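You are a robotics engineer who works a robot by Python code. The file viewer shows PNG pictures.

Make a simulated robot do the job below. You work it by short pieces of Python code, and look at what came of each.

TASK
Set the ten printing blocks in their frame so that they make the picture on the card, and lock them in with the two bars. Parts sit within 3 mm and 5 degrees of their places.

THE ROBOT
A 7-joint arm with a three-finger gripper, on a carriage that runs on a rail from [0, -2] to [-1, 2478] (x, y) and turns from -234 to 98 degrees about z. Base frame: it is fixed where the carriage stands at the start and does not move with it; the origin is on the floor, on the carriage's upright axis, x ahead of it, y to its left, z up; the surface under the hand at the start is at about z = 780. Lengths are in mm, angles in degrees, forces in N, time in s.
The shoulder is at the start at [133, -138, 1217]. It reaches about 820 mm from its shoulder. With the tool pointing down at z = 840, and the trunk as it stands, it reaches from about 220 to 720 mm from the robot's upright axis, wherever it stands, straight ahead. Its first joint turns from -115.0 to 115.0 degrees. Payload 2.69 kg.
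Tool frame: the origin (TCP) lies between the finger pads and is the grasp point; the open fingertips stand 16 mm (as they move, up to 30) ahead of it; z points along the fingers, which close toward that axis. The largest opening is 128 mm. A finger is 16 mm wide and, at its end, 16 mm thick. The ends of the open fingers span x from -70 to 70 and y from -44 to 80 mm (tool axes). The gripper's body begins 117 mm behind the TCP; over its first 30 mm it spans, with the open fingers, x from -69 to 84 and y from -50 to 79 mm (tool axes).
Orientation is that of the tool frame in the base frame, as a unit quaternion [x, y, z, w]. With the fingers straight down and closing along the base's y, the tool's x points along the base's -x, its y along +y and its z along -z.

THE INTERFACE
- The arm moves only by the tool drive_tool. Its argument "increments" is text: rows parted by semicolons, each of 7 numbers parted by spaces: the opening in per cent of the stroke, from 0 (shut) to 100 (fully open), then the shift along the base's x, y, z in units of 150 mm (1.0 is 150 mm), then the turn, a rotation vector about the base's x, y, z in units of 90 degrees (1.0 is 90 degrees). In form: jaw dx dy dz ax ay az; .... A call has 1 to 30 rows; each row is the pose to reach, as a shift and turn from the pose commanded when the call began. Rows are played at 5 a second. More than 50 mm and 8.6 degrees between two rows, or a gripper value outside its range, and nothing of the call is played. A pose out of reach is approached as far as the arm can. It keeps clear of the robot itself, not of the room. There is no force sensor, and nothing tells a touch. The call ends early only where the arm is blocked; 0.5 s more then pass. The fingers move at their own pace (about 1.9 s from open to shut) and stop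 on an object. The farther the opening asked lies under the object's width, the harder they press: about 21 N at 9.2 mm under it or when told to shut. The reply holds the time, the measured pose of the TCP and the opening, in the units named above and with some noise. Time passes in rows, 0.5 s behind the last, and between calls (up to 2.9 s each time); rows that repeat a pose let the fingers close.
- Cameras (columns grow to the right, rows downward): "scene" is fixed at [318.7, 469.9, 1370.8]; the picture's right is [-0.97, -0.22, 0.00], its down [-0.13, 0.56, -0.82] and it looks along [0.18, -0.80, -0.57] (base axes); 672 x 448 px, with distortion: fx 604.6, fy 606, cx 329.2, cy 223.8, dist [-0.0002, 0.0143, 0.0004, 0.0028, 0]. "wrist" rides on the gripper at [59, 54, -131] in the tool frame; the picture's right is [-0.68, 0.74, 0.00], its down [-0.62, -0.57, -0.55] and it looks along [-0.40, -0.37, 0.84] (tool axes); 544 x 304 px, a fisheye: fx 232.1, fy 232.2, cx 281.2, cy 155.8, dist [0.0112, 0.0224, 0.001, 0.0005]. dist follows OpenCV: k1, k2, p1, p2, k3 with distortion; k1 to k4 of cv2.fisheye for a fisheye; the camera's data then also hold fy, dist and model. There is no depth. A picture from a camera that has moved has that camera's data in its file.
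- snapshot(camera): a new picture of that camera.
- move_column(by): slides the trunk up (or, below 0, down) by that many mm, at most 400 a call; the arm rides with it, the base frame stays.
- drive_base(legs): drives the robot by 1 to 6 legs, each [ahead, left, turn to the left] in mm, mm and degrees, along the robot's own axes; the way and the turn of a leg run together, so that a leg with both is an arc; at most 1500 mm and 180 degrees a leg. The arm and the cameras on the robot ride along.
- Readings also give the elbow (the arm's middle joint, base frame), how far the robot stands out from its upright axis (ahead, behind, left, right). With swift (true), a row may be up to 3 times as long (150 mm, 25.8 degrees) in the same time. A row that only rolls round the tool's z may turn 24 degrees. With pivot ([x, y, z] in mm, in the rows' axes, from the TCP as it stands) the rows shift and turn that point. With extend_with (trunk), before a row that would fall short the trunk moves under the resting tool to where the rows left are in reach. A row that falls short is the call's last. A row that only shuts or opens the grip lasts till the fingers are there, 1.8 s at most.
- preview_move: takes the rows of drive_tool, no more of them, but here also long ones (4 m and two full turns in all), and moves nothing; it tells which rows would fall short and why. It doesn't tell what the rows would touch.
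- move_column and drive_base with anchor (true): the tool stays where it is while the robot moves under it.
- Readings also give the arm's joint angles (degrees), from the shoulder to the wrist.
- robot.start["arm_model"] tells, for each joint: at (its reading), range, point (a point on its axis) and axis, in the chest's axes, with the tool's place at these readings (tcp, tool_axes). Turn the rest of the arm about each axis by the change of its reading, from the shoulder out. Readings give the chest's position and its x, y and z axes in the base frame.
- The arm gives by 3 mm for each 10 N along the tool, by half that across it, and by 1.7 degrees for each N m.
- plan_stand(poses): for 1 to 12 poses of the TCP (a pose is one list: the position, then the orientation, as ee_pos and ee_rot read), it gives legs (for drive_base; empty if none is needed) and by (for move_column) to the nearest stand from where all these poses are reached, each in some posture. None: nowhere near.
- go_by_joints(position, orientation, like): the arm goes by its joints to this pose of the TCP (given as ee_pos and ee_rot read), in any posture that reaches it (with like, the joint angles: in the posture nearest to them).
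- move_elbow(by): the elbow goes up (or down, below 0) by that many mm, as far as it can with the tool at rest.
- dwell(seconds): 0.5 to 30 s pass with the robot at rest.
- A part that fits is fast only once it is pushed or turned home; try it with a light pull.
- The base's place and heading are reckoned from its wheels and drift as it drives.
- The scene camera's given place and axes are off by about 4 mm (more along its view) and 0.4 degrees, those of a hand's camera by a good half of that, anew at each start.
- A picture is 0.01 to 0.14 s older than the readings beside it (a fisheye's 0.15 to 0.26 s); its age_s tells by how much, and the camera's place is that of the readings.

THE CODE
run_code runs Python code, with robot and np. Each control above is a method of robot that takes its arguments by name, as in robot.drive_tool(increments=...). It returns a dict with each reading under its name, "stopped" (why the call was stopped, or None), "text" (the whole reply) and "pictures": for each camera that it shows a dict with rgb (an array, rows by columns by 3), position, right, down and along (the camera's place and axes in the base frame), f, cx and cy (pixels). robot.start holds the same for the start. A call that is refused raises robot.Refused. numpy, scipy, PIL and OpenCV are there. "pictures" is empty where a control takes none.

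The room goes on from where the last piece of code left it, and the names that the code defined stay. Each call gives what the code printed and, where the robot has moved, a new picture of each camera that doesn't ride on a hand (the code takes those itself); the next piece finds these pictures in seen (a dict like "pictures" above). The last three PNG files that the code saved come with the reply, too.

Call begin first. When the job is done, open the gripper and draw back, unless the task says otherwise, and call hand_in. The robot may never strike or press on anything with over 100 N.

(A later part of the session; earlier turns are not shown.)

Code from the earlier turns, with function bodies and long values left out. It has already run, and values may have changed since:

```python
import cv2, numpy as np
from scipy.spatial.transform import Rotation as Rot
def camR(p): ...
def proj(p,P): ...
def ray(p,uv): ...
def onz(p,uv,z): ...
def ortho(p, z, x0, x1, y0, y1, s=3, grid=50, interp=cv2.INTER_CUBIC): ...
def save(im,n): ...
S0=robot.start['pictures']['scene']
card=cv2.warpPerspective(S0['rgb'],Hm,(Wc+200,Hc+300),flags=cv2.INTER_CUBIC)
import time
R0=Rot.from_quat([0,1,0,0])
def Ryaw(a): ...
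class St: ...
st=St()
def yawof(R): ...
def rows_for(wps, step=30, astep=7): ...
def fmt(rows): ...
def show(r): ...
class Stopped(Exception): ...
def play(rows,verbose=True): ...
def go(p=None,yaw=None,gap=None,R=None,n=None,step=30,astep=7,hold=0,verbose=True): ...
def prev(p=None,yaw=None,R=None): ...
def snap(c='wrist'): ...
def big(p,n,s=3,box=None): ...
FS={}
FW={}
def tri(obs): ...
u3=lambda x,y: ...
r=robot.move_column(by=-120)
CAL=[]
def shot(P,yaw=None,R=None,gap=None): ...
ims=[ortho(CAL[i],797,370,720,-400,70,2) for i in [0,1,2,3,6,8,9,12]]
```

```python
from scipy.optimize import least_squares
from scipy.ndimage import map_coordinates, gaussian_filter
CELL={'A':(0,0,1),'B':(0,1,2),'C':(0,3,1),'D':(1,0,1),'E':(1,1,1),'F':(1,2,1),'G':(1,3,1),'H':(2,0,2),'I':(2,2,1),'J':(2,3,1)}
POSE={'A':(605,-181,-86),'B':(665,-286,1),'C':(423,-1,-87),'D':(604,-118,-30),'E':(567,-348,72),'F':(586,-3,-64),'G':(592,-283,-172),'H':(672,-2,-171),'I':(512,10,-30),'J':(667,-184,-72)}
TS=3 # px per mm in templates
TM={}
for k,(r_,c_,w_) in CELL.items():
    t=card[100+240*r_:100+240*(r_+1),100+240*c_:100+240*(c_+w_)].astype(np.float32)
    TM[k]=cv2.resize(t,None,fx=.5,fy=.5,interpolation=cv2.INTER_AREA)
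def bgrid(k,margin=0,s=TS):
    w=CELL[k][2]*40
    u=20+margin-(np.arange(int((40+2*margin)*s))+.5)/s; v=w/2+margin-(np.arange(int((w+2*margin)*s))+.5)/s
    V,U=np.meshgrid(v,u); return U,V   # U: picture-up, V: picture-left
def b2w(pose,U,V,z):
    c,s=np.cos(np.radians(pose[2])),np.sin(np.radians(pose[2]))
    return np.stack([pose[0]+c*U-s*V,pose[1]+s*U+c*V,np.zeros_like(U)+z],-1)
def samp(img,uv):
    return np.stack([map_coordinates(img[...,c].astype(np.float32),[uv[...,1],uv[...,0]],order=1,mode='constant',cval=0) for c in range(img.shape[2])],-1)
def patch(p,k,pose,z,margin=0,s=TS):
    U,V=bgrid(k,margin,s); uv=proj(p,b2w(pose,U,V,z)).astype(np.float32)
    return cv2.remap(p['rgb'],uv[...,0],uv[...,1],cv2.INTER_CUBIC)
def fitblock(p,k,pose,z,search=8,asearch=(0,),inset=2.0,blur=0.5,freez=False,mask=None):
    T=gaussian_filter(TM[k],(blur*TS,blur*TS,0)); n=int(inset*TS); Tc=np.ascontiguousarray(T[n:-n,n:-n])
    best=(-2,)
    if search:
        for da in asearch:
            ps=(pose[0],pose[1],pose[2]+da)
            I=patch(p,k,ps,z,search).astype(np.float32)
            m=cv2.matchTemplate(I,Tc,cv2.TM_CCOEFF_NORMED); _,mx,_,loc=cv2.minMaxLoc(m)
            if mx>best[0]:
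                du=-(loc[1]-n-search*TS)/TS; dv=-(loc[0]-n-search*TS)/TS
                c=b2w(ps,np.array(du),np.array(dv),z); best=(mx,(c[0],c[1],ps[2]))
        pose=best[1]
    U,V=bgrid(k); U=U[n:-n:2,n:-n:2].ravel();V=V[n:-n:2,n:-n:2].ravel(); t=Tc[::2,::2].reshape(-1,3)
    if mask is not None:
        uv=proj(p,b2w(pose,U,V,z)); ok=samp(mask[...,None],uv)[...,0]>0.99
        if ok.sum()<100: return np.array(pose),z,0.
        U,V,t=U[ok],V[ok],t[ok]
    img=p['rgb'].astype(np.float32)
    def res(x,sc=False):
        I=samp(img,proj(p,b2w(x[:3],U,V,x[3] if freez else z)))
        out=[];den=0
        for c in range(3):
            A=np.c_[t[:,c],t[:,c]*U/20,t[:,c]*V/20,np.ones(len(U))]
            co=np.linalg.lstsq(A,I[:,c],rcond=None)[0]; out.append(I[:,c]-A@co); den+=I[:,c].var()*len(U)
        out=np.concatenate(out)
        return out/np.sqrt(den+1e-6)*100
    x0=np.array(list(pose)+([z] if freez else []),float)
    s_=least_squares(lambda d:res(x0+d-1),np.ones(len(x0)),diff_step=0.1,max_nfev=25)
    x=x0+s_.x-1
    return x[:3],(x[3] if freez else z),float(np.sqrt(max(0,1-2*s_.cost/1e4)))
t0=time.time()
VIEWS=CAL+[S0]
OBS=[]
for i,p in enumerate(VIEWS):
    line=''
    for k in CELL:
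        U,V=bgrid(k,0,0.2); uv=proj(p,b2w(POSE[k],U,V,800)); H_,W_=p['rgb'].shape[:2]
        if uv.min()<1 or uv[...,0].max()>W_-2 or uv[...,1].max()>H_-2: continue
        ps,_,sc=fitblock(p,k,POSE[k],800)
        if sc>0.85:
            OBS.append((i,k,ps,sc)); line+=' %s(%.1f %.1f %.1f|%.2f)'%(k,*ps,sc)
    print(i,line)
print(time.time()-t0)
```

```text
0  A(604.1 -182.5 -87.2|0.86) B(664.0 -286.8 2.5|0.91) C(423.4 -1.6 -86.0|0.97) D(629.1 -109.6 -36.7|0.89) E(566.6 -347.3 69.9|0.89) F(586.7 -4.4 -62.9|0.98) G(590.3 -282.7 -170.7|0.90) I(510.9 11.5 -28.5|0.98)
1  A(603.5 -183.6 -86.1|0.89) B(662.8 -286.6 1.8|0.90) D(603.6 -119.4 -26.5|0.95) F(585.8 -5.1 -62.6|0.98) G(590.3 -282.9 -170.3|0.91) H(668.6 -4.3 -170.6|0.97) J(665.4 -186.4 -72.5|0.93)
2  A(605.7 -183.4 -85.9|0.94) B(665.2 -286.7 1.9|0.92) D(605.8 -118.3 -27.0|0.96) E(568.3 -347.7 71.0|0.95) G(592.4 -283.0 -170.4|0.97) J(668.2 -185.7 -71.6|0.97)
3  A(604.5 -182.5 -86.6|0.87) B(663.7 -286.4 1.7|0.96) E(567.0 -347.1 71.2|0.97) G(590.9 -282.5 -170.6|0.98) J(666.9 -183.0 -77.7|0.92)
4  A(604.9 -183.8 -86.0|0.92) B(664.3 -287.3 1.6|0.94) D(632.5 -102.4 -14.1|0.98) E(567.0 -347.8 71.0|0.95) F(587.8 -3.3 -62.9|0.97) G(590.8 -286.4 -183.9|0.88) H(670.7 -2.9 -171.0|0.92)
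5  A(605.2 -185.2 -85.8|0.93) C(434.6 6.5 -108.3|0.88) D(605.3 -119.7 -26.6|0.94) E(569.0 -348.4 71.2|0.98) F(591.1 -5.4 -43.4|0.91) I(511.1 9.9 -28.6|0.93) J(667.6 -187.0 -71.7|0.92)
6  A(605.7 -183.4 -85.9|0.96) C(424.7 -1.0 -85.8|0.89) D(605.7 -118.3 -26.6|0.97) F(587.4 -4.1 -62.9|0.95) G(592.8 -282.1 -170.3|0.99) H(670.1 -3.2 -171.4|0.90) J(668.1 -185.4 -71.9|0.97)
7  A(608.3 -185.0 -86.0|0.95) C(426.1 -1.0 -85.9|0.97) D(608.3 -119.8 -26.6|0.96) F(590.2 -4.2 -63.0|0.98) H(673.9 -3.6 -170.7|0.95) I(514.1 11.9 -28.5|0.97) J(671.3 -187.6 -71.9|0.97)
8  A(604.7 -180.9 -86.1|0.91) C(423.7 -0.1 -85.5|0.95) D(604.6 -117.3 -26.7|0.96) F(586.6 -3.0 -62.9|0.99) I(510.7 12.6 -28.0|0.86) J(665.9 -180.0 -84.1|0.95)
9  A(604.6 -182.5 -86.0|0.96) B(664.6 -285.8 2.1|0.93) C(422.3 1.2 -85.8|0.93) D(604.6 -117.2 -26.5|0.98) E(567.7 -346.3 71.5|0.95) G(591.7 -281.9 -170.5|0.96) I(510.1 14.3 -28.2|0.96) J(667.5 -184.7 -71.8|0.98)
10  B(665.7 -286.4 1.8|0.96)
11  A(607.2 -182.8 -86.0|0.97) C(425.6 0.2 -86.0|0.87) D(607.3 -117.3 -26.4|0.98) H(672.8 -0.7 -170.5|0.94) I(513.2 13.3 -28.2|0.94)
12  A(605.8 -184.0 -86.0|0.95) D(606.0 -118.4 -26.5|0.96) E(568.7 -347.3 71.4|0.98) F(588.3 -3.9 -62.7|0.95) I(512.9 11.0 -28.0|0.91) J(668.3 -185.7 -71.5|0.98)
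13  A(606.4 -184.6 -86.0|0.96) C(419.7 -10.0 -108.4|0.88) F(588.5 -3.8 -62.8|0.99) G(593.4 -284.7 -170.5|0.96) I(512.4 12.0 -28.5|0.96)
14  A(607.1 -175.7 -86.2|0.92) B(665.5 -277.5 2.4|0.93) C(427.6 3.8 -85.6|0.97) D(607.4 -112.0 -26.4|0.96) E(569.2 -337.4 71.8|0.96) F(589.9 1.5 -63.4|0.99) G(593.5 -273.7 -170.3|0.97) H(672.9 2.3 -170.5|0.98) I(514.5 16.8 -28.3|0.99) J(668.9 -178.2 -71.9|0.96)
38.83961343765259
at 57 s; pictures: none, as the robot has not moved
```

```python
KS=list(CELL)
med={k:np.median([o[2] for o in OBS if o[1]==k and o[0]<14],axis=0) for k in KS}
GO=[o for o in OBS if o[3]>0.895 and abs(o[2][2]-med[o[1]][2])<1.0 and (o[0]==14 or np.linalg.norm(o[2][:2]-med[o[1]][:2])<6)]
print(len(OBS),len(GO))
PIX=[(i,k,proj(VIEWS[i],np.array([ps[0],ps[1],800.]))) for i,k,ps,sc in GO]
def corr(p,d,shift=None):
    q=dict(p); R=camR(p); R2=Rot.from_rotvec(np.radians(d[3:6])).as_matrix()@R
    q['position']=p['position']+R.T@d[:3]+(0 if shift is None else shift); q['right'],q['down'],q['along']=R2; return q
def ba(sig):
    def un(x): return x[:6],x[6:12],x[12],x[13:33].reshape(10,2),x[33:].reshape(14,3)
    def res(x):
        dw,ds,z,P,sh=un(x); cams=[corr(VIEWS[i],dw,sh[i]) for i in range(14)]+[corr(S0,ds)]
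        r=[(proj(cams[i],np.r_[P[KS.index(k)],z])-uv)/0.15 for i,k,uv in PIX]
        return np.concatenate(r+[dw[:3]/2.5,dw[3:]/0.25,ds[:3]/5,ds[3:]/0.4,sh.ravel()/sig])
    x0=np.r_[np.zeros(12),800,np.array([med[k][:2] for k in KS]).ravel(),np.zeros(42)]
    s=least_squares(res,x0,loss='soft_l1',f_scale=2); dw,ds,z,P,sh=un(s.x)
    print('sig',sig,'rms px',np.sqrt(np.mean(s.fun[:2*len(PIX)]**2))*0.15,'dw',dw.round(2),'ds',ds.round(2),'z',round(z,2))
    C=np.linalg.inv(s.jac.T@s.jac); print('sd',np.sqrt(np.diag(C))[:15].round(2))
    return dw,ds,z,P,sh
ba(0.01)
dw,ds,ZT,PB,sh=ba(1.0)
cmds=[[480,-20,860],[600,-20,860],[600,-150,860],[600,-260,860],[480,-230,860],[480,-200,860],[600,-200,860],[560,-30,860],[560,-30,860],[600,-200,860],[480,-200,860],[480,-200,860],[590,-200,860],[560,-30,860]]
for i in range(14): print(i,'shift',sh[i].round(2),'reading-cmd',(CAL[i]['tp']-cmds[i]).round(1),'true-cmd',(CAL[i]['tp']-cmds[i]+sh[i]).round(1), 'cam in tool',CAL[i]['tR'].inv().apply(CAL[i]['position']-CAL[i]['tp']).round(1))
for k,P in zip(KS,PB): print(k,P.round(1),med[k][2].round(1))
```

```text
95 80
sig 0.01 rms px 0.6053096858398694 dw [ 0.78  1.06 -2.4   0.35 -0.03 -0.06] ds [ 5.37  0.72  0.63 -0.51  0.11 -0.11] z 804.27
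sd [0.13 1.35 2.05 0.03 0.03 0.02 1.1  2.17 1.61 0.07 0.07 0.08 2.46 0.09
 0.08]
sig 1.0 rms px 0.1234052391992424 dw [ 0.67  0.34 -0.62  0.23 -0.04 -0.06] ds [ 4.67  2.28  1.58 -0.5   0.06 -0.07] z 802.09
sd [0.37 1.31 1.91 0.03 0.07 0.11 1.77 2.08 2.3  0.06 0.12 0.1  2.39 0.34
 0.34]
0 shift [ 0.48 -0.1  -0.13] reading-cmd [-0.2 -0.8 -0.5] true-cmd [ 0.3 -0.9 -0.6] cam in tool [  58.9   54.4 -131.2]
1 shift [0.83 0.6  0.7 ] reading-cmd [ 0.9 -1.  -0.3] true-cmd [ 1.7 -0.4  0.4] cam in tool [  60.1   53.6 -129.7]
2 shift [-0.98 -0.72 -0.35] reading-cmd [-1.  -0.9 -0.4] true-cmd [-2.  -1.6 -0.7] cam in tool [  57.3   55.  -131.8]
3 shift [ 0.34 -0.25  0.28] reading-cmd [-1.1 -1.4 -1.7] true-cmd [-0.8 -1.7 -1.4] cam in tool [  58.5   55.4 -131.7]
4 shift [ 0.26  0.4  -0.39] reading-cmd [-0.3  0.1  0.8] true-cmd [-0.   0.5  0.4] cam in tool [  57.9   53.8 -129.6]
5 shift [0.42 0.39 0.38] reading-cmd [-0.4 -0.8 -0.1] true-cmd [ 0.  -0.4  0.3] cam in tool [  59.6   54.1 -130. ]
6 shift [-0.05 -1.25  0.43] reading-cmd [-0.6 -0.4  0.3] true-cmd [-0.7 -1.6  0.7] cam in tool [  57.5   53.6 -129.5]
7 shift [-1.8  -0.4  -0.64] reading-cmd [-1.1 -0.5 -0.2] true-cmd [-2.9 -0.9 -0.8] cam in tool [  58.5   51.5 -131.2]
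8 shift [ 0.79 -0.2   0.99] reading-cmd [-1.1 -0.6 -0.3] true-cmd [-0.3 -0.8  0.7] cam in tool [  59.1   54.6 -129.8]
9 shift [ 0.07 -0.17 -0.28] reading-cmd [-1.   0.2  0.1] true-cmd [-0.9  0.  -0.2] cam in tool [  59.    55.1 -131.2]
10 shift [-0.15  0.21 -0.27] reading-cmd [-0.6 -1.  -0.3] true-cmd [-0.8 -0.8 -0.6] cam in tool [  58.7   54.2 -130.8]
11 shift [-0.19  0.15 -0.38] reading-cmd [ 0.3 -0.3  0.7] true-cmd [ 0.1 -0.1  0.3] cam in tool [  59.5   54.1 -130.5]
12 shift [0.29 0.51 0.45] reading-cmd [-0.5 -0.4 -0.2] true-cmd [-0.2  0.1  0.3] cam in tool [  59.2   54.  -129.9]
13 shift [-0.57  0.71 -0.61] reading-cmd [-0.8 -1.   0.4] true-cmd [-1.4 -0.3 -0.2] cam in tool [  60.3   55.6 -130.2]
A [ 605.3 -183.5] -86.0
B [ 664.8 -286.3] 1.8
C [424.9  -1.3] -85.9
D [ 605.4 -118.7] -26.6
E [ 568.2 -346.6] 71.2
F [587.6  -4.2] -62.9
G [ 592.2 -282.3] -170.5
H [670.5  -3.5] -170.7
I [512.   11.6] -28.3
J [ 667.5 -185.8] -71.9
at 57 s; pictures: none, as the robot has not moved
```

```python
yaws=[0,0,0,0,0,90,90,90,-90,-90,-90,-180,-180,-150]
mp=np.mean([c['tR'].inv().apply(c['position']-c['tp']) for c in CAL],axis=0)
mRs=Rot.from_matrix([camR(c)@c['tR'].as_matrix() for c in CAL]); mR=mRs.mean()
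print(mp,mR.as_matrix().round(4)); print(np.degrees((mRs*mR.inv()).as_rotvec()).round(2))
def camfrom(p,P,R,mp=mp,mR=mR):
    q=dict(p); q['position']=np.array(P,float)+R.apply(mp); q['right'],q['down'],q['along']=mR.as_matrix()@R.as_matrix().T; return q
V0=VIEWS
for name in ['cmd','read','mix']:
    if name=='cmd': VIEWS=[camfrom(c,cmds[i],Ryaw(yaws[i])) for i,c in enumerate(CAL)]+[S0]
    elif name=='read': VIEWS=[camfrom(c,c['tp'],c['tR']) for i,c in enumerate(CAL)]+[S0]
    else: VIEWS=[camfrom(c,c['tp'],Ryaw(yaws[i])) for i,c in enumerate(CAL)]+[S0]
    print(name); ba(0.01); o=ba(1.0); print('shift rms',o[4].std(axis=0)); print(o[4].round(1).T)
VIEWS=V0
```

```text
[  58.86339586   54.21950252 -130.50670561] [[-6.766e-01  7.364e-01 -3.000e-04]
 [-6.154e-01 -5.657e-01 -5.488e-01]
 [-4.043e-01 -3.711e-01  8.359e-01]]
[[ 0.01  0.02 -0.07]
 [ 0.05  0.03  0.02]
 [-0.04 -0.09 -0.02]
 [ 0.04 -0.06 -0.04]
 [ 0.03  0.14 -0.1 ]
 [ 0.11 -0.08 -0.03]
 [ 0.03  0.07  0.05]
 [ 0.07  0.15 -0.06]
 [-0.09 -0.01  0.07]
 [-0.02 -0.03  0.06]
 [-0.08 -0.02  0.19]
 [-0.06 -0.05 -0.04]
 [-0.01  0.05  0.04]
 [-0.03 -0.12 -0.06]]
cmd
sig 0.01 rms px 0.29081381227102737 dw [ 0.77 -0.   -0.76  0.26  0.04 -0.03] ds [ 4.35  3.43 -0.27 -0.57  0.03  0.05] z 801.76
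sd [0.11 1.26 1.92 0.03 0.02 0.02 1.05 2.05 1.48 0.06 0.07 0.07 2.29 0.08
 0.07]
sig 1.0 rms px 0.17052492900679547 dw [ 0.58  0.05 -0.55  0.23  0.01 -0.05] ds [ 4.44  2.75 -0.4  -0.52  0.03 -0.  ] z 801.7
sd [0.35 1.3  1.91 0.03 0.07 0.1  1.72 2.09 2.27 0.06 0.12 0.1  2.38 0.33
 0.33]
shift rms [0.36816783 0.25641863 0.32238069]
[[ 0.1  0.5 -0.1 -0.   0.6 -0.6 -0.1 -0.2  0.1 -0.  -0.7  0.4 -0.   0.4]
 [ 0.  -0.2  0.1 -0.1 -0.3 -0.2  0.1  0.   0.1  0.4  0.  -0.1  0.5 -0.5]
 [ 0.2  0.   0.4 -0.  -0.2 -0.1  0.1  0.1 -0.   0.8 -0.5 -0.2 -0.1 -0.5]]
read
sig 0.01 rms px 0.3991316154768282 dw [ 1.06  0.07 -0.52  0.29  0.06  0.01] ds [ 4.75  1.59  0.12 -0.48  0.01  0.04] z 802.19
sd [0.13 1.24 1.89 0.03 0.03 0.02 1.11 2.04 1.48 0.06 0.07 0.07 2.26 0.07
 0.08]
sig 1.0 rms px 0.11832991437664342 dw [ 0.64  0.13 -0.52  0.21 -0.01 -0.1 ] ds [ 5.01  2.18  0.49 -0.48  0.02 -0.07] z 801.71
sd [0.36 1.3  1.91 0.03 0.07 0.11 1.76 2.08 2.28 0.06 0.12 0.1  2.38 0.34
 0.34]
shift rms [0.48356334 0.43351055 0.67040543]
[[-0.3 -1.   0.2  0.3  0.4 -0.4 -0.   0.6  0.7  0.2 -0.5 -0.5 -0.1  0.6]
 [ 0.1 -0.1  0.2  0.7 -1.   0.3 -0.  -0.2  0.1 -0.4  0.3 -0.1  0.7 -0.4]
 [ 0.7  0.3  0.6  1.4 -1.3  0.2 -0.5  0.3  0.2  0.4 -0.6 -0.7 -0.1 -0.7]]
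mix
sig 0.01 rms px 0.415287271099844 dw [ 1.24  0.06 -0.62  0.32  0.13 -0.01] ds [ 4.48  2.05  0.94 -0.52  0.    0.04] z 802.52
sd [0.13 1.25 1.9  0.03 0.03 0.02 1.12 2.06 1.5  0.07 0.07 0.08 2.28 0.08
 0.08]
sig 1.0 rms px 0.17047565467482498 dw [ 0.75  0.14 -0.65  0.23  0.04 -0.08] ds [ 4.54  2.41  0.95 -0.52 -0.   -0.02] z 802.03
sd [0.36 1.31 1.91 0.03 0.07 0.1  1.75 2.09 2.28 0.06 0.12 0.1  2.39 0.34
 0.33]
shift rms [0.46647273 0.36568494 0.68055023]
[[-0.1 -0.9  0.3  0.4  0.3 -0.6 -0.   0.5  0.6  0.2 -0.5 -0.4 -0.2  0.7]
 [-0.  -0.1  0.2  0.6 -0.9  0.2 -0.  -0.2 -0.  -0.3  0.3 -0.1  0.6 -0.1]
 [ 0.6  0.2  0.7  1.3 -1.  -0.1 -0.3  0.3  0.2  0.6 -0.6 -0.9  0.  -1. ]]
at 57 s; pictures: none, as the robot has not moved
```

```python
VIEWS=[camfrom(c,cmds[i],c['tR']) for i,c in enumerate(CAL)]+[S0]
ba(0.01); dw,ds,ZT,PB,sh=ba(0.4); print(sh.std(axis=0))
def wcam(p,P,R): return corr(camfrom(p,P,R),dw)
def scam(p): return corr(p,ds)
CW=[wcam(c,cmds[i],c['tR']) for i,c in enumerate(CAL)]; SC0=scam(S0)
for k,P in zip(KS,PB): POSE[k]=np.array([P[0],P[1],med[k][2]]); print(k,POSE[k].round(1))
FANG=[90,210,330]
def fxy(gap): return np.array([[(gap/2+8)*np.cos(np.radians(a)),(gap/2+8)*np.sin(np.radians(a))] for a in FANG])
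def tip_pts(gap,i,zt,rad=8,fil=2.5,L=25):
    c=fxy(gap)[i]; a=np.linspace(0,2*np.pi,48,endpoint=False); P=[]
    for b in np.linspace(0,np.pi/2,5):
        rr=rad-fil+fil*np.cos(b); P.append(np.c_[c[0]+rr*np.cos(a),c[1]+rr*np.sin(a),np.full(48,zt-fil+fil*np.sin(b))])
    P.append(np.c_[c[0]+rad*np.cos(a),c[1]+rad*np.sin(a),np.full(48,zt-L)])
    return np.vstack(P)
def over(p,pts_list,center,half=22,s=10,col=(255,0,0)):
    x0,y0=int(center[0])-half,int(center[1])-half
    M=np.array([[s,0,(-x0+.5)*s-.5],[0,s,(-y0+.5)*s-.5]],float)
    im=cv2.warpAffine(p['rgb'],M,(2*half*s,2*half*s),flags=cv2.INTER_CUBIC)
    for P in pts_list:
        uv=proj(p,P); uv=uv*s+M[:,2]; h=cv2.convexHull(uv.astype(np.float32)); cv2.polylines(im,[np.round(h).astype(np.int32)],True,col,1)
    return im
rows=[]
for g,zt in [(128,16),(90,25),(64,29),(48,30),(26,30)]:
    pw=wcam(FW[g],[0,0,0],Rot.identity()); ps=scam(FS[g]); row=[]
    for i in range(3):
        P=tip_pts(g,i,zt); row.append(over(pw,[P],proj(pw,np.r_[fxy(g)[i],zt-4]),half=20,s=8))
    for i in range(3):
        P=np.array([420,100,1030.])+R0.apply(tip_pts(g,i,zt)); row.append(over(ps,[P],proj(ps,np.array([420,100,1030.])+R0.apply(np.r_[fxy(g)[i],zt-4])),half=20,s=8))
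    rows.append(np.hstack(row))
save(np.vstack(rows),'a.png')
```

```text
sig 0.01 rms px 0.24217324307508983 dw [ 0.67  0.04 -0.69  0.22 -0.   -0.02] ds [ 4.72  3.11 -0.76 -0.53  0.05  0.03] z 801.47
sd [0.11 1.25 1.9  0.03 0.02 0.02 1.06 2.03 1.47 0.06 0.07 0.07 2.28 0.07
 0.07]
sig 0.4 rms px 0.1205034060876364 dw [ 0.48  0.   -0.45  0.21 -0.04 -0.04] ds [ 5.12  2.61 -0.94 -0.49  0.06 -0.03] z 801.34
sd [0.19 1.26 1.9  0.03 0.04 0.05 1.26 2.04 1.67 0.06 0.08 0.08 2.3  0.15
 0.16]
[0.29312451 0.30237428 0.21747448]
A [ 605.2 -183.1  -86. ]
B [ 664.8 -286.2    1.8]
C [424.2  -0.6 -85.9]
D [ 605.3 -118.2  -26.6]
E [ 568.  -346.8   71.2]
F [587.3  -3.3 -62.9]
G [ 592.  -282.2 -170.5]
H [ 670.4   -2.5 -170.7]
I [511.5  12.4 -28.3]
J [ 667.5 -185.4  -71.9]
at 57 s; pictures: a.png
```

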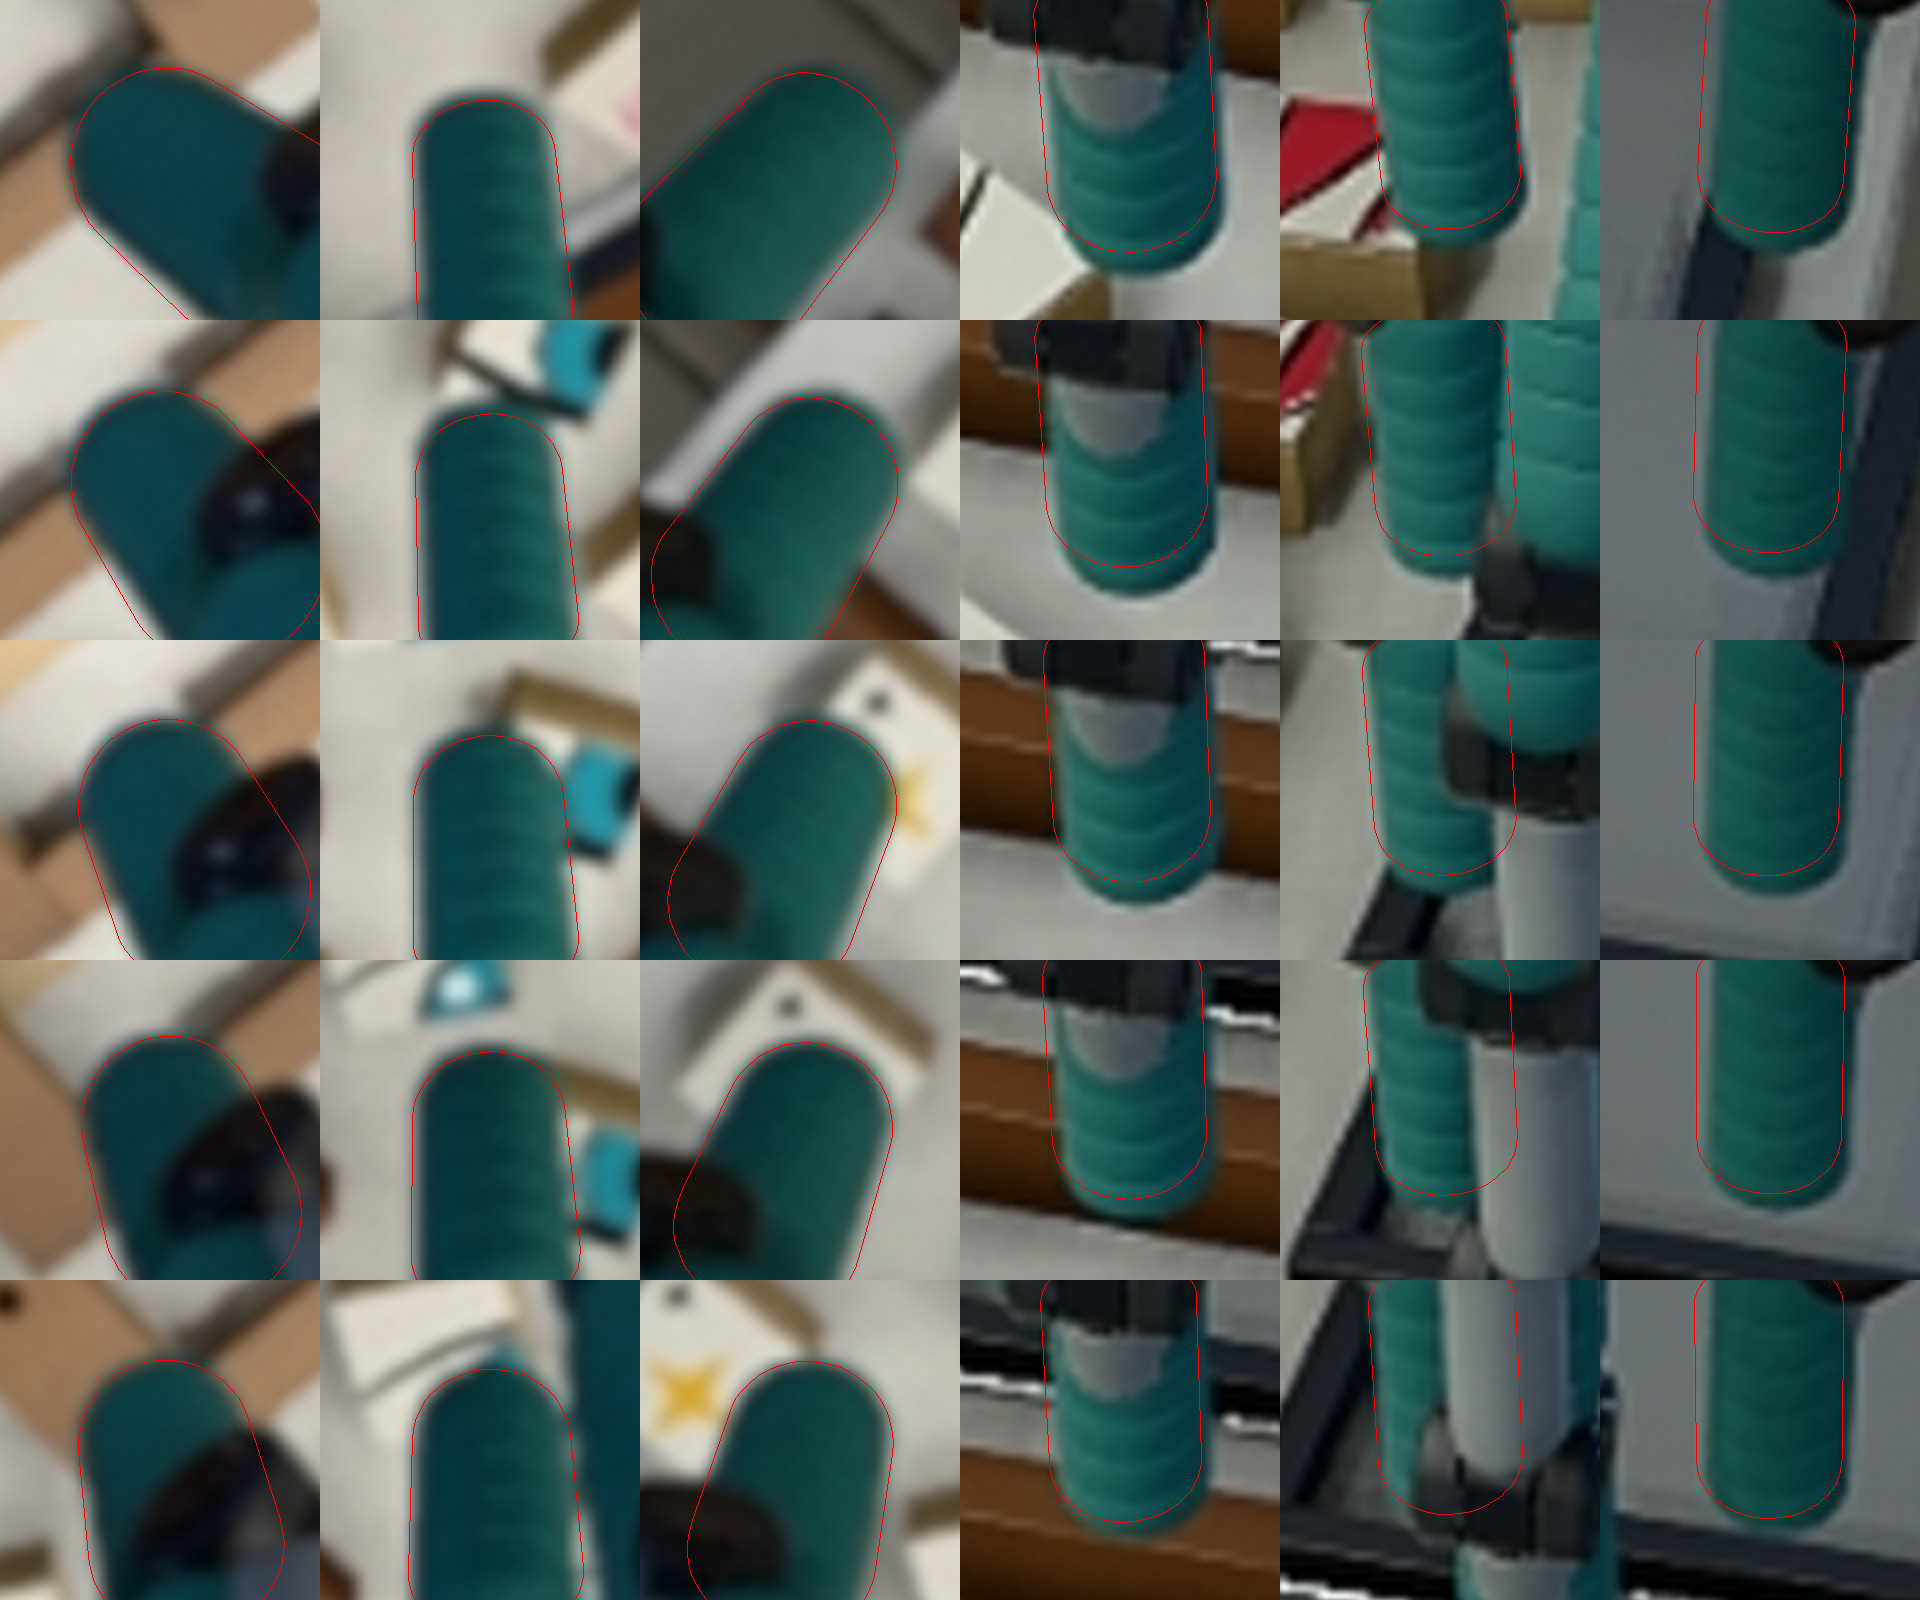

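```python
def lin(a): return (a/255.)**2.2
def edge_off(p,uv,nrm,w=2.5):
    ts=np.linspace(-w,w,21); pr=samp(p['rgb'],uv[:,None,:]+nrm[:,None,:]*ts[None,:,None])
    a=pr[:,:2].mean(1);b=pr[:,-2:].mean(1); d=b-a; con=np.linalg.norm(d,axis=1)
    f=((pr-a[:,None])*d[:,None]).sum(-1)/(con[:,None]**2+1e-6)
    off=w-np.trapezoid(np.clip(f,0,1),ts,axis=1) if hasattr(np,'trapezoid') else w-np.trapz(np.clip(f,0,1),ts,axis=1)
    return off,con,a,b
def isgreen(c): return (c[...,1]>c[...,0]*1.6+5)
def finger_edges(p,P,w=3):
    uv=proj(p,P); idx=cv2.convexHull(uv.astype(np.float32),returnPoints=False).ravel()
    h=uv[idx]; t=np.roll(h,-1,0)-np.roll(h,1,0); n=np.c_[t[:,1],-t[:,0]]; n/=np.linalg.norm(n,axis=1)[:,None]
    if ((h-h.mean(0))*n).sum()<0: n=-n
    k=idx<240; h,n,idx=h[k],n[k],idx[k]
    off,con,a,b=edge_off(p,h,n,w); ok=(con>35)&isgreen(a)&~isgreen(b)
    return idx[ok],h[ok]+n[ok]*off[ok,None],n[ok]
def fit_tips(items,w=3):
    # items: cam, P, R, gap, zt ; fits a world shift and a radius change
    x=np.zeros(4)
    for it in range(3):
        E=[]
        for cam,P,R,g,zt in items:
            for i in range(3):
                idx,e,n=finger_edges(cam,np.array(P)+x[:3]+R.apply(tip_pts(g,i,zt,8+x[3])),w)
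                if len(idx)>3: E.append((cam,P,R,g,zt,i,idx,e,n))
        def res(x): return np.concatenate([((proj(cam,np.array(P)+x[:3]+R.apply(tip_pts(g,i,zt,8+x[3])[idx]))-e)*n).sum(1) for cam,P,R,g,zt,i,idx,e,n in E])
        s=least_squares(res,x,loss='soft_l1',f_scale=.3); x=s.x
    return x.round(2),round(np.sqrt(np.mean(s.fun**2)),2),len(s.fun)
print('scene',fit_tips([(scam(c['scene']),cmds[i],c['tR'],127.4,16.2) for i,c in enumerate(CAL)]))
I_=Rot.identity()
print('wrist',fit_tips([(wcam(c,[0,0,0],I_),[0,0,0],I_,127.4,16.2) for c in CAL]))
for g,zt in [(128,16),(90,25),(64,29),(48,30),(26,30),(10,29),(0,28)]:
    gg=FW[g]['gap']
    print(g,zt,'wrist',fit_tips([(wcam(FW[g],[0,0,0],I_),[0,0,0],I_,gg,zt)]),'scene',fit_tips([(scam(FS[g]),[420,100,1030],R0,gg,zt)],4))
```

```text
scene (array([-0.4 ,  0.82, -1.86, -0.37]), np.float64(0.43), 1155)
wrist (array([ 0.15,  0.03,  1.75, -0.38]), np.float64(0.37), 1034)
128 16 wrist (array([ 0.11,  0.  ,  1.85, -0.38]), np.float64(0.25), 80) scene (array([-1.38,  1.42, -1.58, -0.18]), np.float64(0.5), 86)
90 25 wrist (array([-0.02, -0.15,  3.27, -0.38]), np.float64(0.63), 78) scene (array([-1.85,  2.21, -1.78, -0.44]), np.float64(0.31), 70)
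64 29 wrist (array([ 0.11, -0.11,  2.19, -0.46]), np.float64(0.3), 77) scene (array([-2.25,  4.4 ,  0.83, -0.71]), np.float64(0.91), 85)
48 30 wrist (array([ 0.22,  0.02,  1.79, -0.53]), np.float64(0.2), 76) scene (array([-4.1 , 12.15,  8.76, -0.7 ]), np.float64(0.87), 76)
26 30 wrist (array([-0.43, -0.51,  2.76, -0.44]), np.float64(0.33), 73) scene (array([ 0.19, -3.78, -6.31, -0.12]), np.float64(0.64), 58)
10 29 wrist (array([ 0.33,  0.2 ,  0.26, -0.58]), np.float64(0.29), 64) scene (array([  6.97, -28.15, -31.31,   0.35]), np.float64(0.74), 60)
0 28 wrist (array([-0.63, -0.83,  3.4 , -0.62]), np.float64(0.18), 47) scene (array([ 14.06, -52.33, -54.23,   1.5 ]), np.float64(0.74), 52)
at 57 s; pictures: none, as the robot has not moved
```

```python
DZ=1.8
mp2=mp+np.array([0,0,-DZ])
def wcam(p,P,R): return corr(camfrom(p,P,R,mp2),dw)
def scam(p): return corr(p,ds,np.array([0.2,-0.4,DZ]))
ZT=ZT+DZ
CW=[wcam(c,cmds[i],c['tR']) for i,c in enumerate(CAL)]; SC0=scam(S0)
def ztip(g): return 30-(64-np.sqrt(64**2-(g/2-24)**2))
stack=np.array([c['rgb'] for c in CAL]).astype(float)
mx=np.sort(stack[...,0],axis=0)[-3]
M128=(mx>115).astype(np.uint8); M128=cv2.morphologyEx(M128,cv2.MORPH_OPEN,np.ones((5,5))); M128=cv2.erode(M128,np.ones((7,7))).astype(np.float32)
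for c in CW: c['mask']=M128
save(np.hstack([(M128*255).astype(np.uint8),mx.astype(np.uint8)]),'m.png')
ims=[ortho(CW[i],792,370,570,-390,-40,3) for i in [4,5,10,11]]
save(np.vstack([np.hstack(ims[0:2]),np.hstack(ims[2:4])]),'a.png')
big(S0,'b.png',7,(230,200,420,390))
```

```text
at 57 s; pictures: m.png, b.png
```

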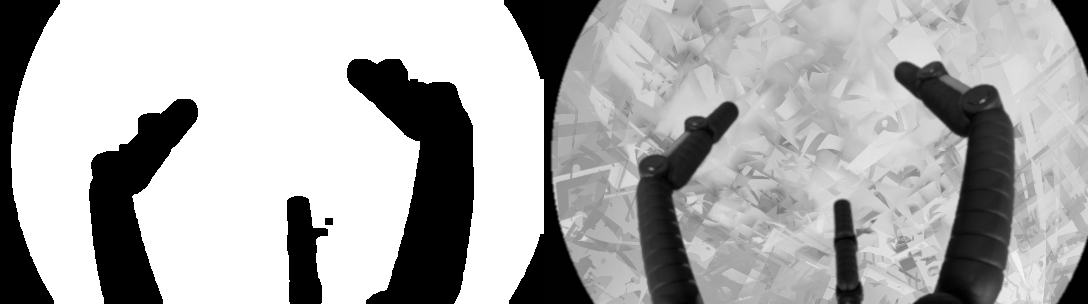

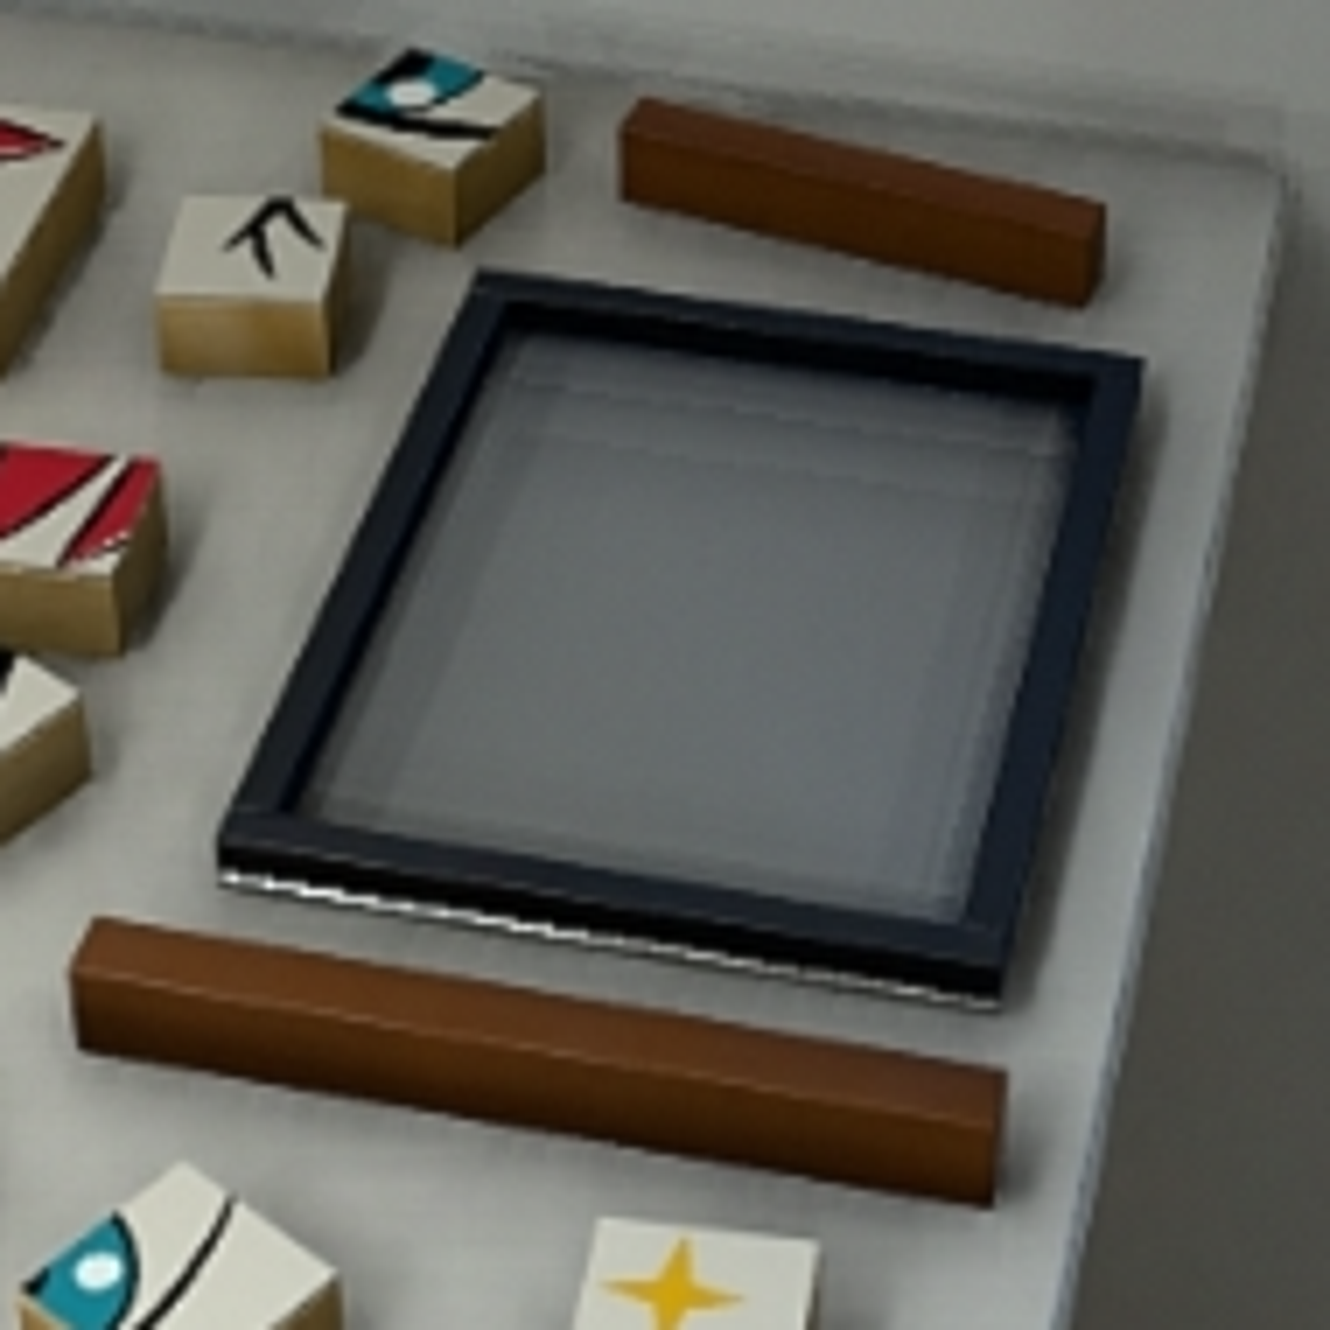

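```python
def edge_off2(p,uv,nrm,w=2.5,g=1.0):
    ts=np.linspace(-w,w,21); pr=samp(p['rgb'],uv[:,None,:]+nrm[:,None,:]*ts[None,:,None])
    pl=255*(pr/255.)**g
    a=pl[:,:2].mean(1);b=pl[:,-2:].mean(1); d=b-a; con=np.linalg.norm(d,axis=1)
    f=((pl-a[:,None])*d[:,None]).sum(-1)/(con[:,None]**2+1e-6)
    f=np.clip(f,0,1); off=w-((f[:,1:]+f[:,:-1])/2).sum(1)*(ts[1]-ts[0])
    return off,pr[:,:2].mean(1),pr[:,-2:].mean(1)
def fit_edges(segfun,x0,cams,test,w=2.5,g=1.6,iters=4,prior=None,step=4,verbose=True):
    # segfun(x,cam)-> list of (id,A,B,inside point); test(id,a,b)->mask ; a=colour inside
    x=np.array(x0,float)
    for it in range(iters):
        E=[]
        for ci,c in enumerate(cams):
            for (sid,A,B,Pin) in segfun(x,c,None):
                L=np.linalg.norm(B-A); n=max(2,int(L/step)); t=np.linspace(min(.3,3/L),1-min(.3,3/L),n)
                P=A+(B-A)*t[:,None]; uv=proj(c,P); tg=proj(c,P+(B-A)/L*.5)-uv; nr=np.c_[tg[:,1],-tg[:,0]]; nr/=np.linalg.norm(nr,axis=1)[:,None]
                if ((proj(c,P+Pin*.5)-uv)*nr).sum()>0: nr=-nr
                H_,W_=c['rgb'].shape[:2]
                ok=(uv[:,0]>4)&(uv[:,1]>4)&(uv[:,0]<W_-5)&(uv[:,1]<H_-5)&(((P-c['position'])@c['along'])>0)
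                if 'mask' in c: ok&=samp(c['mask'][...,None],uv)[:,0]>.99
                if not ok.any(): continue
                ww=w*(1.6 if it==0 else 1)
                off,a,b=edge_off2(c,uv,nr,ww,g); ok&=test(sid,a,b)
                if ok.sum()>=2: E.append((ci,sid,t[ok],(uv+nr*off[:,None])[ok],nr[ok]))
        def res(x):
            out=[];cache={}
            for ci,sid,t,e,nr in E:
                if ci not in cache: cache[ci]={s[0]:s for s in segfun(x,cams[ci],'all')}
                _,A,B,_=cache[ci][sid]; out.append(((proj(cams[ci],A+(B-A)*t[:,None])-e)*nr).sum(1))
            if prior is not None: out.append(prior(x))
            return np.concatenate(out)
        s=least_squares(res,x,loss='cauchy',f_scale=.3,x_scale=1.); x=s.x
    if verbose:
        cnt={}
        for ci,sid,t,e,nr in E: cnt[sid]=cnt.get(sid,0)+len(t)
        print('n',len(s.fun),'mad',np.median(np.abs(s.fun)).round(2),cnt)
    return x
def rect(cx,cy,th,a,b):
    c,s=np.cos(np.radians(th)),np.sin(np.radians(th)); ex=np.array([c,s,0]);ey=np.array([-s,c,0]);C=np.array([cx,cy,0])
    return [(C+ex*a/2-ey*b/2,C+ex*a/2+ey*b/2,ex),(C+ey*b/2+ex*a/2,C+ey*b/2-ex*a/2,ey),(C-ex*a/2+ey*b/2,C-ex*a/2-ey*b/2,-ex),(C-ey*b/2-ex*a/2,C-ey*b/2+ex*a/2,-ey)]
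Z=lambda z:np.array([0,0,z])
def frame_segs(x,c,mode):
    cx,cy,th,a,b,t,zt,zf=x; out=[]
    for i,(A,B,n) in enumerate(rect(cx,cy,th,a+2*t,b+2*t)):
        if mode or (c['position']-A)@n<-10: out.append((('ot',i),A+Z(zt),B+Z(zt),-n))
    for i,(A,B,n) in enumerate(rect(cx,cy,th,a,b)):
        if mode or (c['position']-A)@n>10: out.append((('it',i),A+Z(zt),B+Z(zt),n))
        if mode or (c['position']-A)@n<-10: out.append((('ib',i),A+Z(zf),B+Z(zf),n))
    return out
tdark=lambda sid,a,b:(a.mean(1)<95)&(b.mean(1)>a.mean(1)+40)&(np.ptp(b,axis=1)<70)
for g in [1,1.6,2.2]:
    FR=fit_edges(frame_segs,[470,-199,0,137,177,10,793,783],CW,tdark,g=g); print(g,FR.round(2))
print(fit_edges(frame_segs,FR,[SC0],tdark,g=1.6,prior=lambda x:(x[6:]-FR[6:])*10).round(2))
def box_segs(x,c,mode):
    cx,cy,th,a,b,zt,zb=x; out=[]
    for i,(A,B,n) in enumerate(rect(cx,cy,th,a,b)):
        d=(c['position']-A)@n
        if mode or d<-3: out.append((('t',i),A+Z(zt),B+Z(zt),-n))
        if mode or d>10: out.append((('b',i),A+Z(zb),B+Z(zb),-n))
    return out
tbrown=lambda sid,a,b:(a[:,0]>a[:,2]*1.3)&(b.mean(1)>a.mean(1)+35)&(np.ptp(b,axis=1)<40)
for g in [1,1.6,2.2]:
    LB=fit_edges(box_segs,[469,-62,0,175,16,803,780],CW,tbrown,g=g,step=3); print(g,LB.round(2))
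    SB=fit_edges(box_segs,[463,-350,-9,120,16,803,780],CW,tbrown,g=g,step=3); print(g,SB.round(2))
```

```text
n 1827 mad 0.18 {('ot', 0): 110, ('ot', 2): 320, ('ot', 3): 276, ('ib', 0): 124, ('it', 1): 121, ('ib', 3): 260, ('ib', 2): 241, ('ot', 1): 142, ('ib', 1): 110, ('it', 0): 123}
1 [ 4.6538e+02 -2.0105e+02  3.0000e-02  1.3642e+02  1.7654e+02  1.0610e+01
  7.9139e+02  7.8258e+02]
n 1741 mad 0.17 {('ot', 0): 111, ('ot', 2): 317, ('ot', 3): 281, ('ib', 0): 75, ('it', 1): 121, ('ib', 3): 269, ('ib', 2): 220, ('ot', 1): 142, ('ib', 1): 83, ('it', 0): 122}
1.6 [ 4.6520e+02 -2.0120e+02 -1.0000e-02  1.3619e+02  1.7649e+02  1.0860e+01
  7.9151e+02  7.8012e+02]
n 1624 mad 0.17 {('ot', 0): 111, ('ot', 2): 314, ('ot', 3): 283, ('ib', 0): 63, ('it', 1): 118, ('ib', 3): 207, ('ib', 2): 186, ('ot', 1): 143, ('ib', 1): 76, ('it', 0): 123}
2.2 [ 4.6514e+02 -2.0129e+02 -4.0000e-02  1.3594e+02  1.7640e+02  1.1100e+01
  7.9167e+02  7.7828e+02]
n 227 mad 0.06 {('ot', 0): 49, ('ot', 3): 39, ('ib', 0): 41, ('it', 1): 29, ('it', 2): 35, ('ib', 3): 32}
[ 4.6600e+02 -2.0503e+02  1.1000e-01  1.3527e+02  1.7650e+02  1.1640e+01
  7.8902e+02  7.7828e+02]
n 974 mad 0.11 {('t', 0): 29, ('b', 1): 163, ('t', 2): 19, ('t', 3): 170, ('t', 1): 286, ('b', 3): 287, ('b', 0): 20}
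1 [ 4.6812e+02 -6.2820e+01 -4.0000e-02  1.7534e+02  1.5120e+01  8.0024e+02
  7.7970e+02]
n 684 mad 0.12 {('t', 0): 20, ('b', 1): 325, ('t', 3): 287, ('t', 2): 32, ('b', 0): 20}
1 [ 462.73 -349.18   -9.66  119.4    15.65  799.75  779.44]
n 981 mad 0.11 {('t', 0): 29, ('b', 1): 163, ('t', 2): 20, ('t', 3): 169, ('b', 3): 296, ('t', 1): 284, ('b', 0): 20}
1.6 [ 4.6806e+02 -6.2880e+01 -5.0000e-02  1.7571e+02  1.5470e+01  8.0032e+02
  7.7919e+02]
n 685 mad 0.14 {('t', 0): 20, ('b', 1): 325, ('t', 3): 288, ('t', 2): 32, ('b', 0): 20}
1.6 [ 462.74 -349.19   -9.63  119.77   15.76  800.1   778.86]
n 987 mad 0.13 {('t', 0): 29, ('b', 1): 163, ('t', 2): 20, ('t', 3): 170, ('b', 3): 301, ('t', 1): 284, ('b', 0): 20}
2.2 [ 4.6801e+02 -6.2940e+01 -7.0000e-02  1.7601e+02  1.5760e+01  8.0040e+02
  7.7868e+02]
n 692 mad 0.17 {('t', 0): 20, ('b', 1): 327, ('t', 3): 293, ('t', 2): 32, ('b', 0): 20}
2.2 [ 462.82 -349.19   -9.58  120.07   15.74  800.41  778.37]
at 57 s; pictures: none, as the robot has not moved
```

```python
np.set_printoptions(suppress=True,linewidth=200)
def blk_segs(x,c,mode):
    cx,cy,th,a,b,zt,zb=x; out=[]
    for i,(A,B,n) in enumerate(rect(cx,cy,th,a,b)):
        d=(c['position']-A)@n
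        if mode or d>35:
            out.append((('t',i),A+Z(zt),B+Z(zt),n)); out.append((('b',i),A+Z(zb),B+Z(zb),-n))
    return out
twood=lambda sid,a,b:(a[:,0]>a[:,2]*1.35)&(a[:,1]>a[:,2]*1.15)&(b.mean(1)>a.mean(1)+25)&(np.ptp(b,axis=1)<45)
BF={}
for k in KS:
    w_=40*CELL[k][2]
    x=fit_edges(blk_segs,[*POSE[k],40,w_,803,780],CW,twood,g=1.3,w=2.2,step=2,prior=lambda x:np.array([x[3]-40,x[4]-w_])*.5,verbose=False); BF[k]=x
    d=x[:2]-POSE[k][:2]; c,s=np.cos(np.radians(x[2])),np.sin(np.radians(x[2]))
    print(k,x.round(2),'offset in block axes',np.round([c*d[0]+s*d[1],-s*d[0]+c*d[1]],2),'dth %.2f'%(x[2]-POSE[k][2]))
```

```text
A [ 602.38 -182.61  -87.34   42.23   40.01  803.47  779.51] offset in block axes [-0.65 -2.76] dth -1.34
B [ 664.63 -287.25    0.88   40.     80.    803.31  778.02] offset in block axes [-0.18 -1.05] dth -0.94
C [423.12   0.31 -85.79  40.    40.   802.87 779.26] offset in block axes [-0.95 -0.97] dth 0.14
D [ 604.62 -118.1   -26.22   39.87   40.32  803.76  779.46] offset in block axes [-0.62 -0.22] dth 0.35
E [ 569.25 -348.52   71.78   40.     40.    801.47  777.7 ] offset in block axes [-1.27 -1.75] dth 0.58
F [587.3   -2.66 -62.12  38.98  40.   802.65 778.32] offset in block axes [-0.61  0.3 ] dth 0.74
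G [ 590.98 -282.68 -170.65   42.36   40.    802.14  778.29] offset in block axes [1.13 0.34] dth -0.13
H [ 670.22   -2.68 -170.76   40.     77.86  803.3   777.33] offset in block axes [0.23 0.16] dth -0.06
I [511.01  12.39 -28.31  38.87  39.   802.52 778.89] offset in block axes [-0.42 -0.28] dth 0.04
J [ 667.79 -185.09  -71.89   39.74   40.    802.62  778.88] offset in block axes [-0.2   0.32] dth 0.01
at 57 s; pictures: none, as the robot has not moved
```

```python
GV={k:[i for i,kk,ps,sc in GO if kk==k and i<14] for k in KS}
def avgpatch(k,margin=5,s=6,refit=True):
    acc=0;ws=0
    for i in GV[k]:
        c=CW[i]; ps=fitblock(c,k,POSE[k],ZT,search=0,mask=M128)[0] if refit else POSE[k]
        U,V=bgrid(k,margin,s); P=b2w(ps,U,V,ZT); uv=proj(c,P).astype(np.float32)
        im=cv2.remap(c['rgb'],uv[...,0],uv[...,1],cv2.INTER_CUBIC).astype(np.float32); m=cv2.remap(M128,uv[...,0],uv[...,1],cv2.INTER_LINEAR)
        d=np.linalg.norm(c['position']-np.r_[ps[:2],ZT]); w=(200/d)**6
        inner=im[margin*s+6:-margin*s-6,margin*s+6:-margin*s-6].reshape(-1,3); im=im*(220/np.percentile(inner,90,axis=0))
        acc=acc+im*(m*w)[...,None]; ws=ws+m*w
    return acc/(ws[...,None]+1e-6)
AV={k:avgpatch(k) for k in KS}
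def drawav(k,im,margin=5,s=6):
    im=np.clip(im,0,255).astype(np.uint8).copy(); h,w=im.shape[:2]
    for (x,y) in [(margin*s,margin*s),(w-margin*s,margin*s),(margin*s,h-margin*s),(w-margin*s,h-margin*s),(w//2,margin*s),(w//2,h-margin*s),(margin*s,h//2),(w-margin*s,h//2)]: cv2.drawMarker(im,(x,y),(0,255,0),cv2.MARKER_CROSS,14,1)
    return im
def sheet(D):
    rows=[np.hstack([drawav(k,D[k]) for k in r]) for r in ['ABC','DEFG','HIJ']]; W=max(r.shape[1] for r in rows)
    return np.vstack([np.pad(r,((0,0),(0,W-r.shape[1]),(0,0))) for r in rows])
save(cv2.resize(sheet(AV),None,fx=1.5,fy=1.5,interpolation=cv2.INTER_CUBIC),'a.png')
```

```text
at 57 s; pictures: a.png
```

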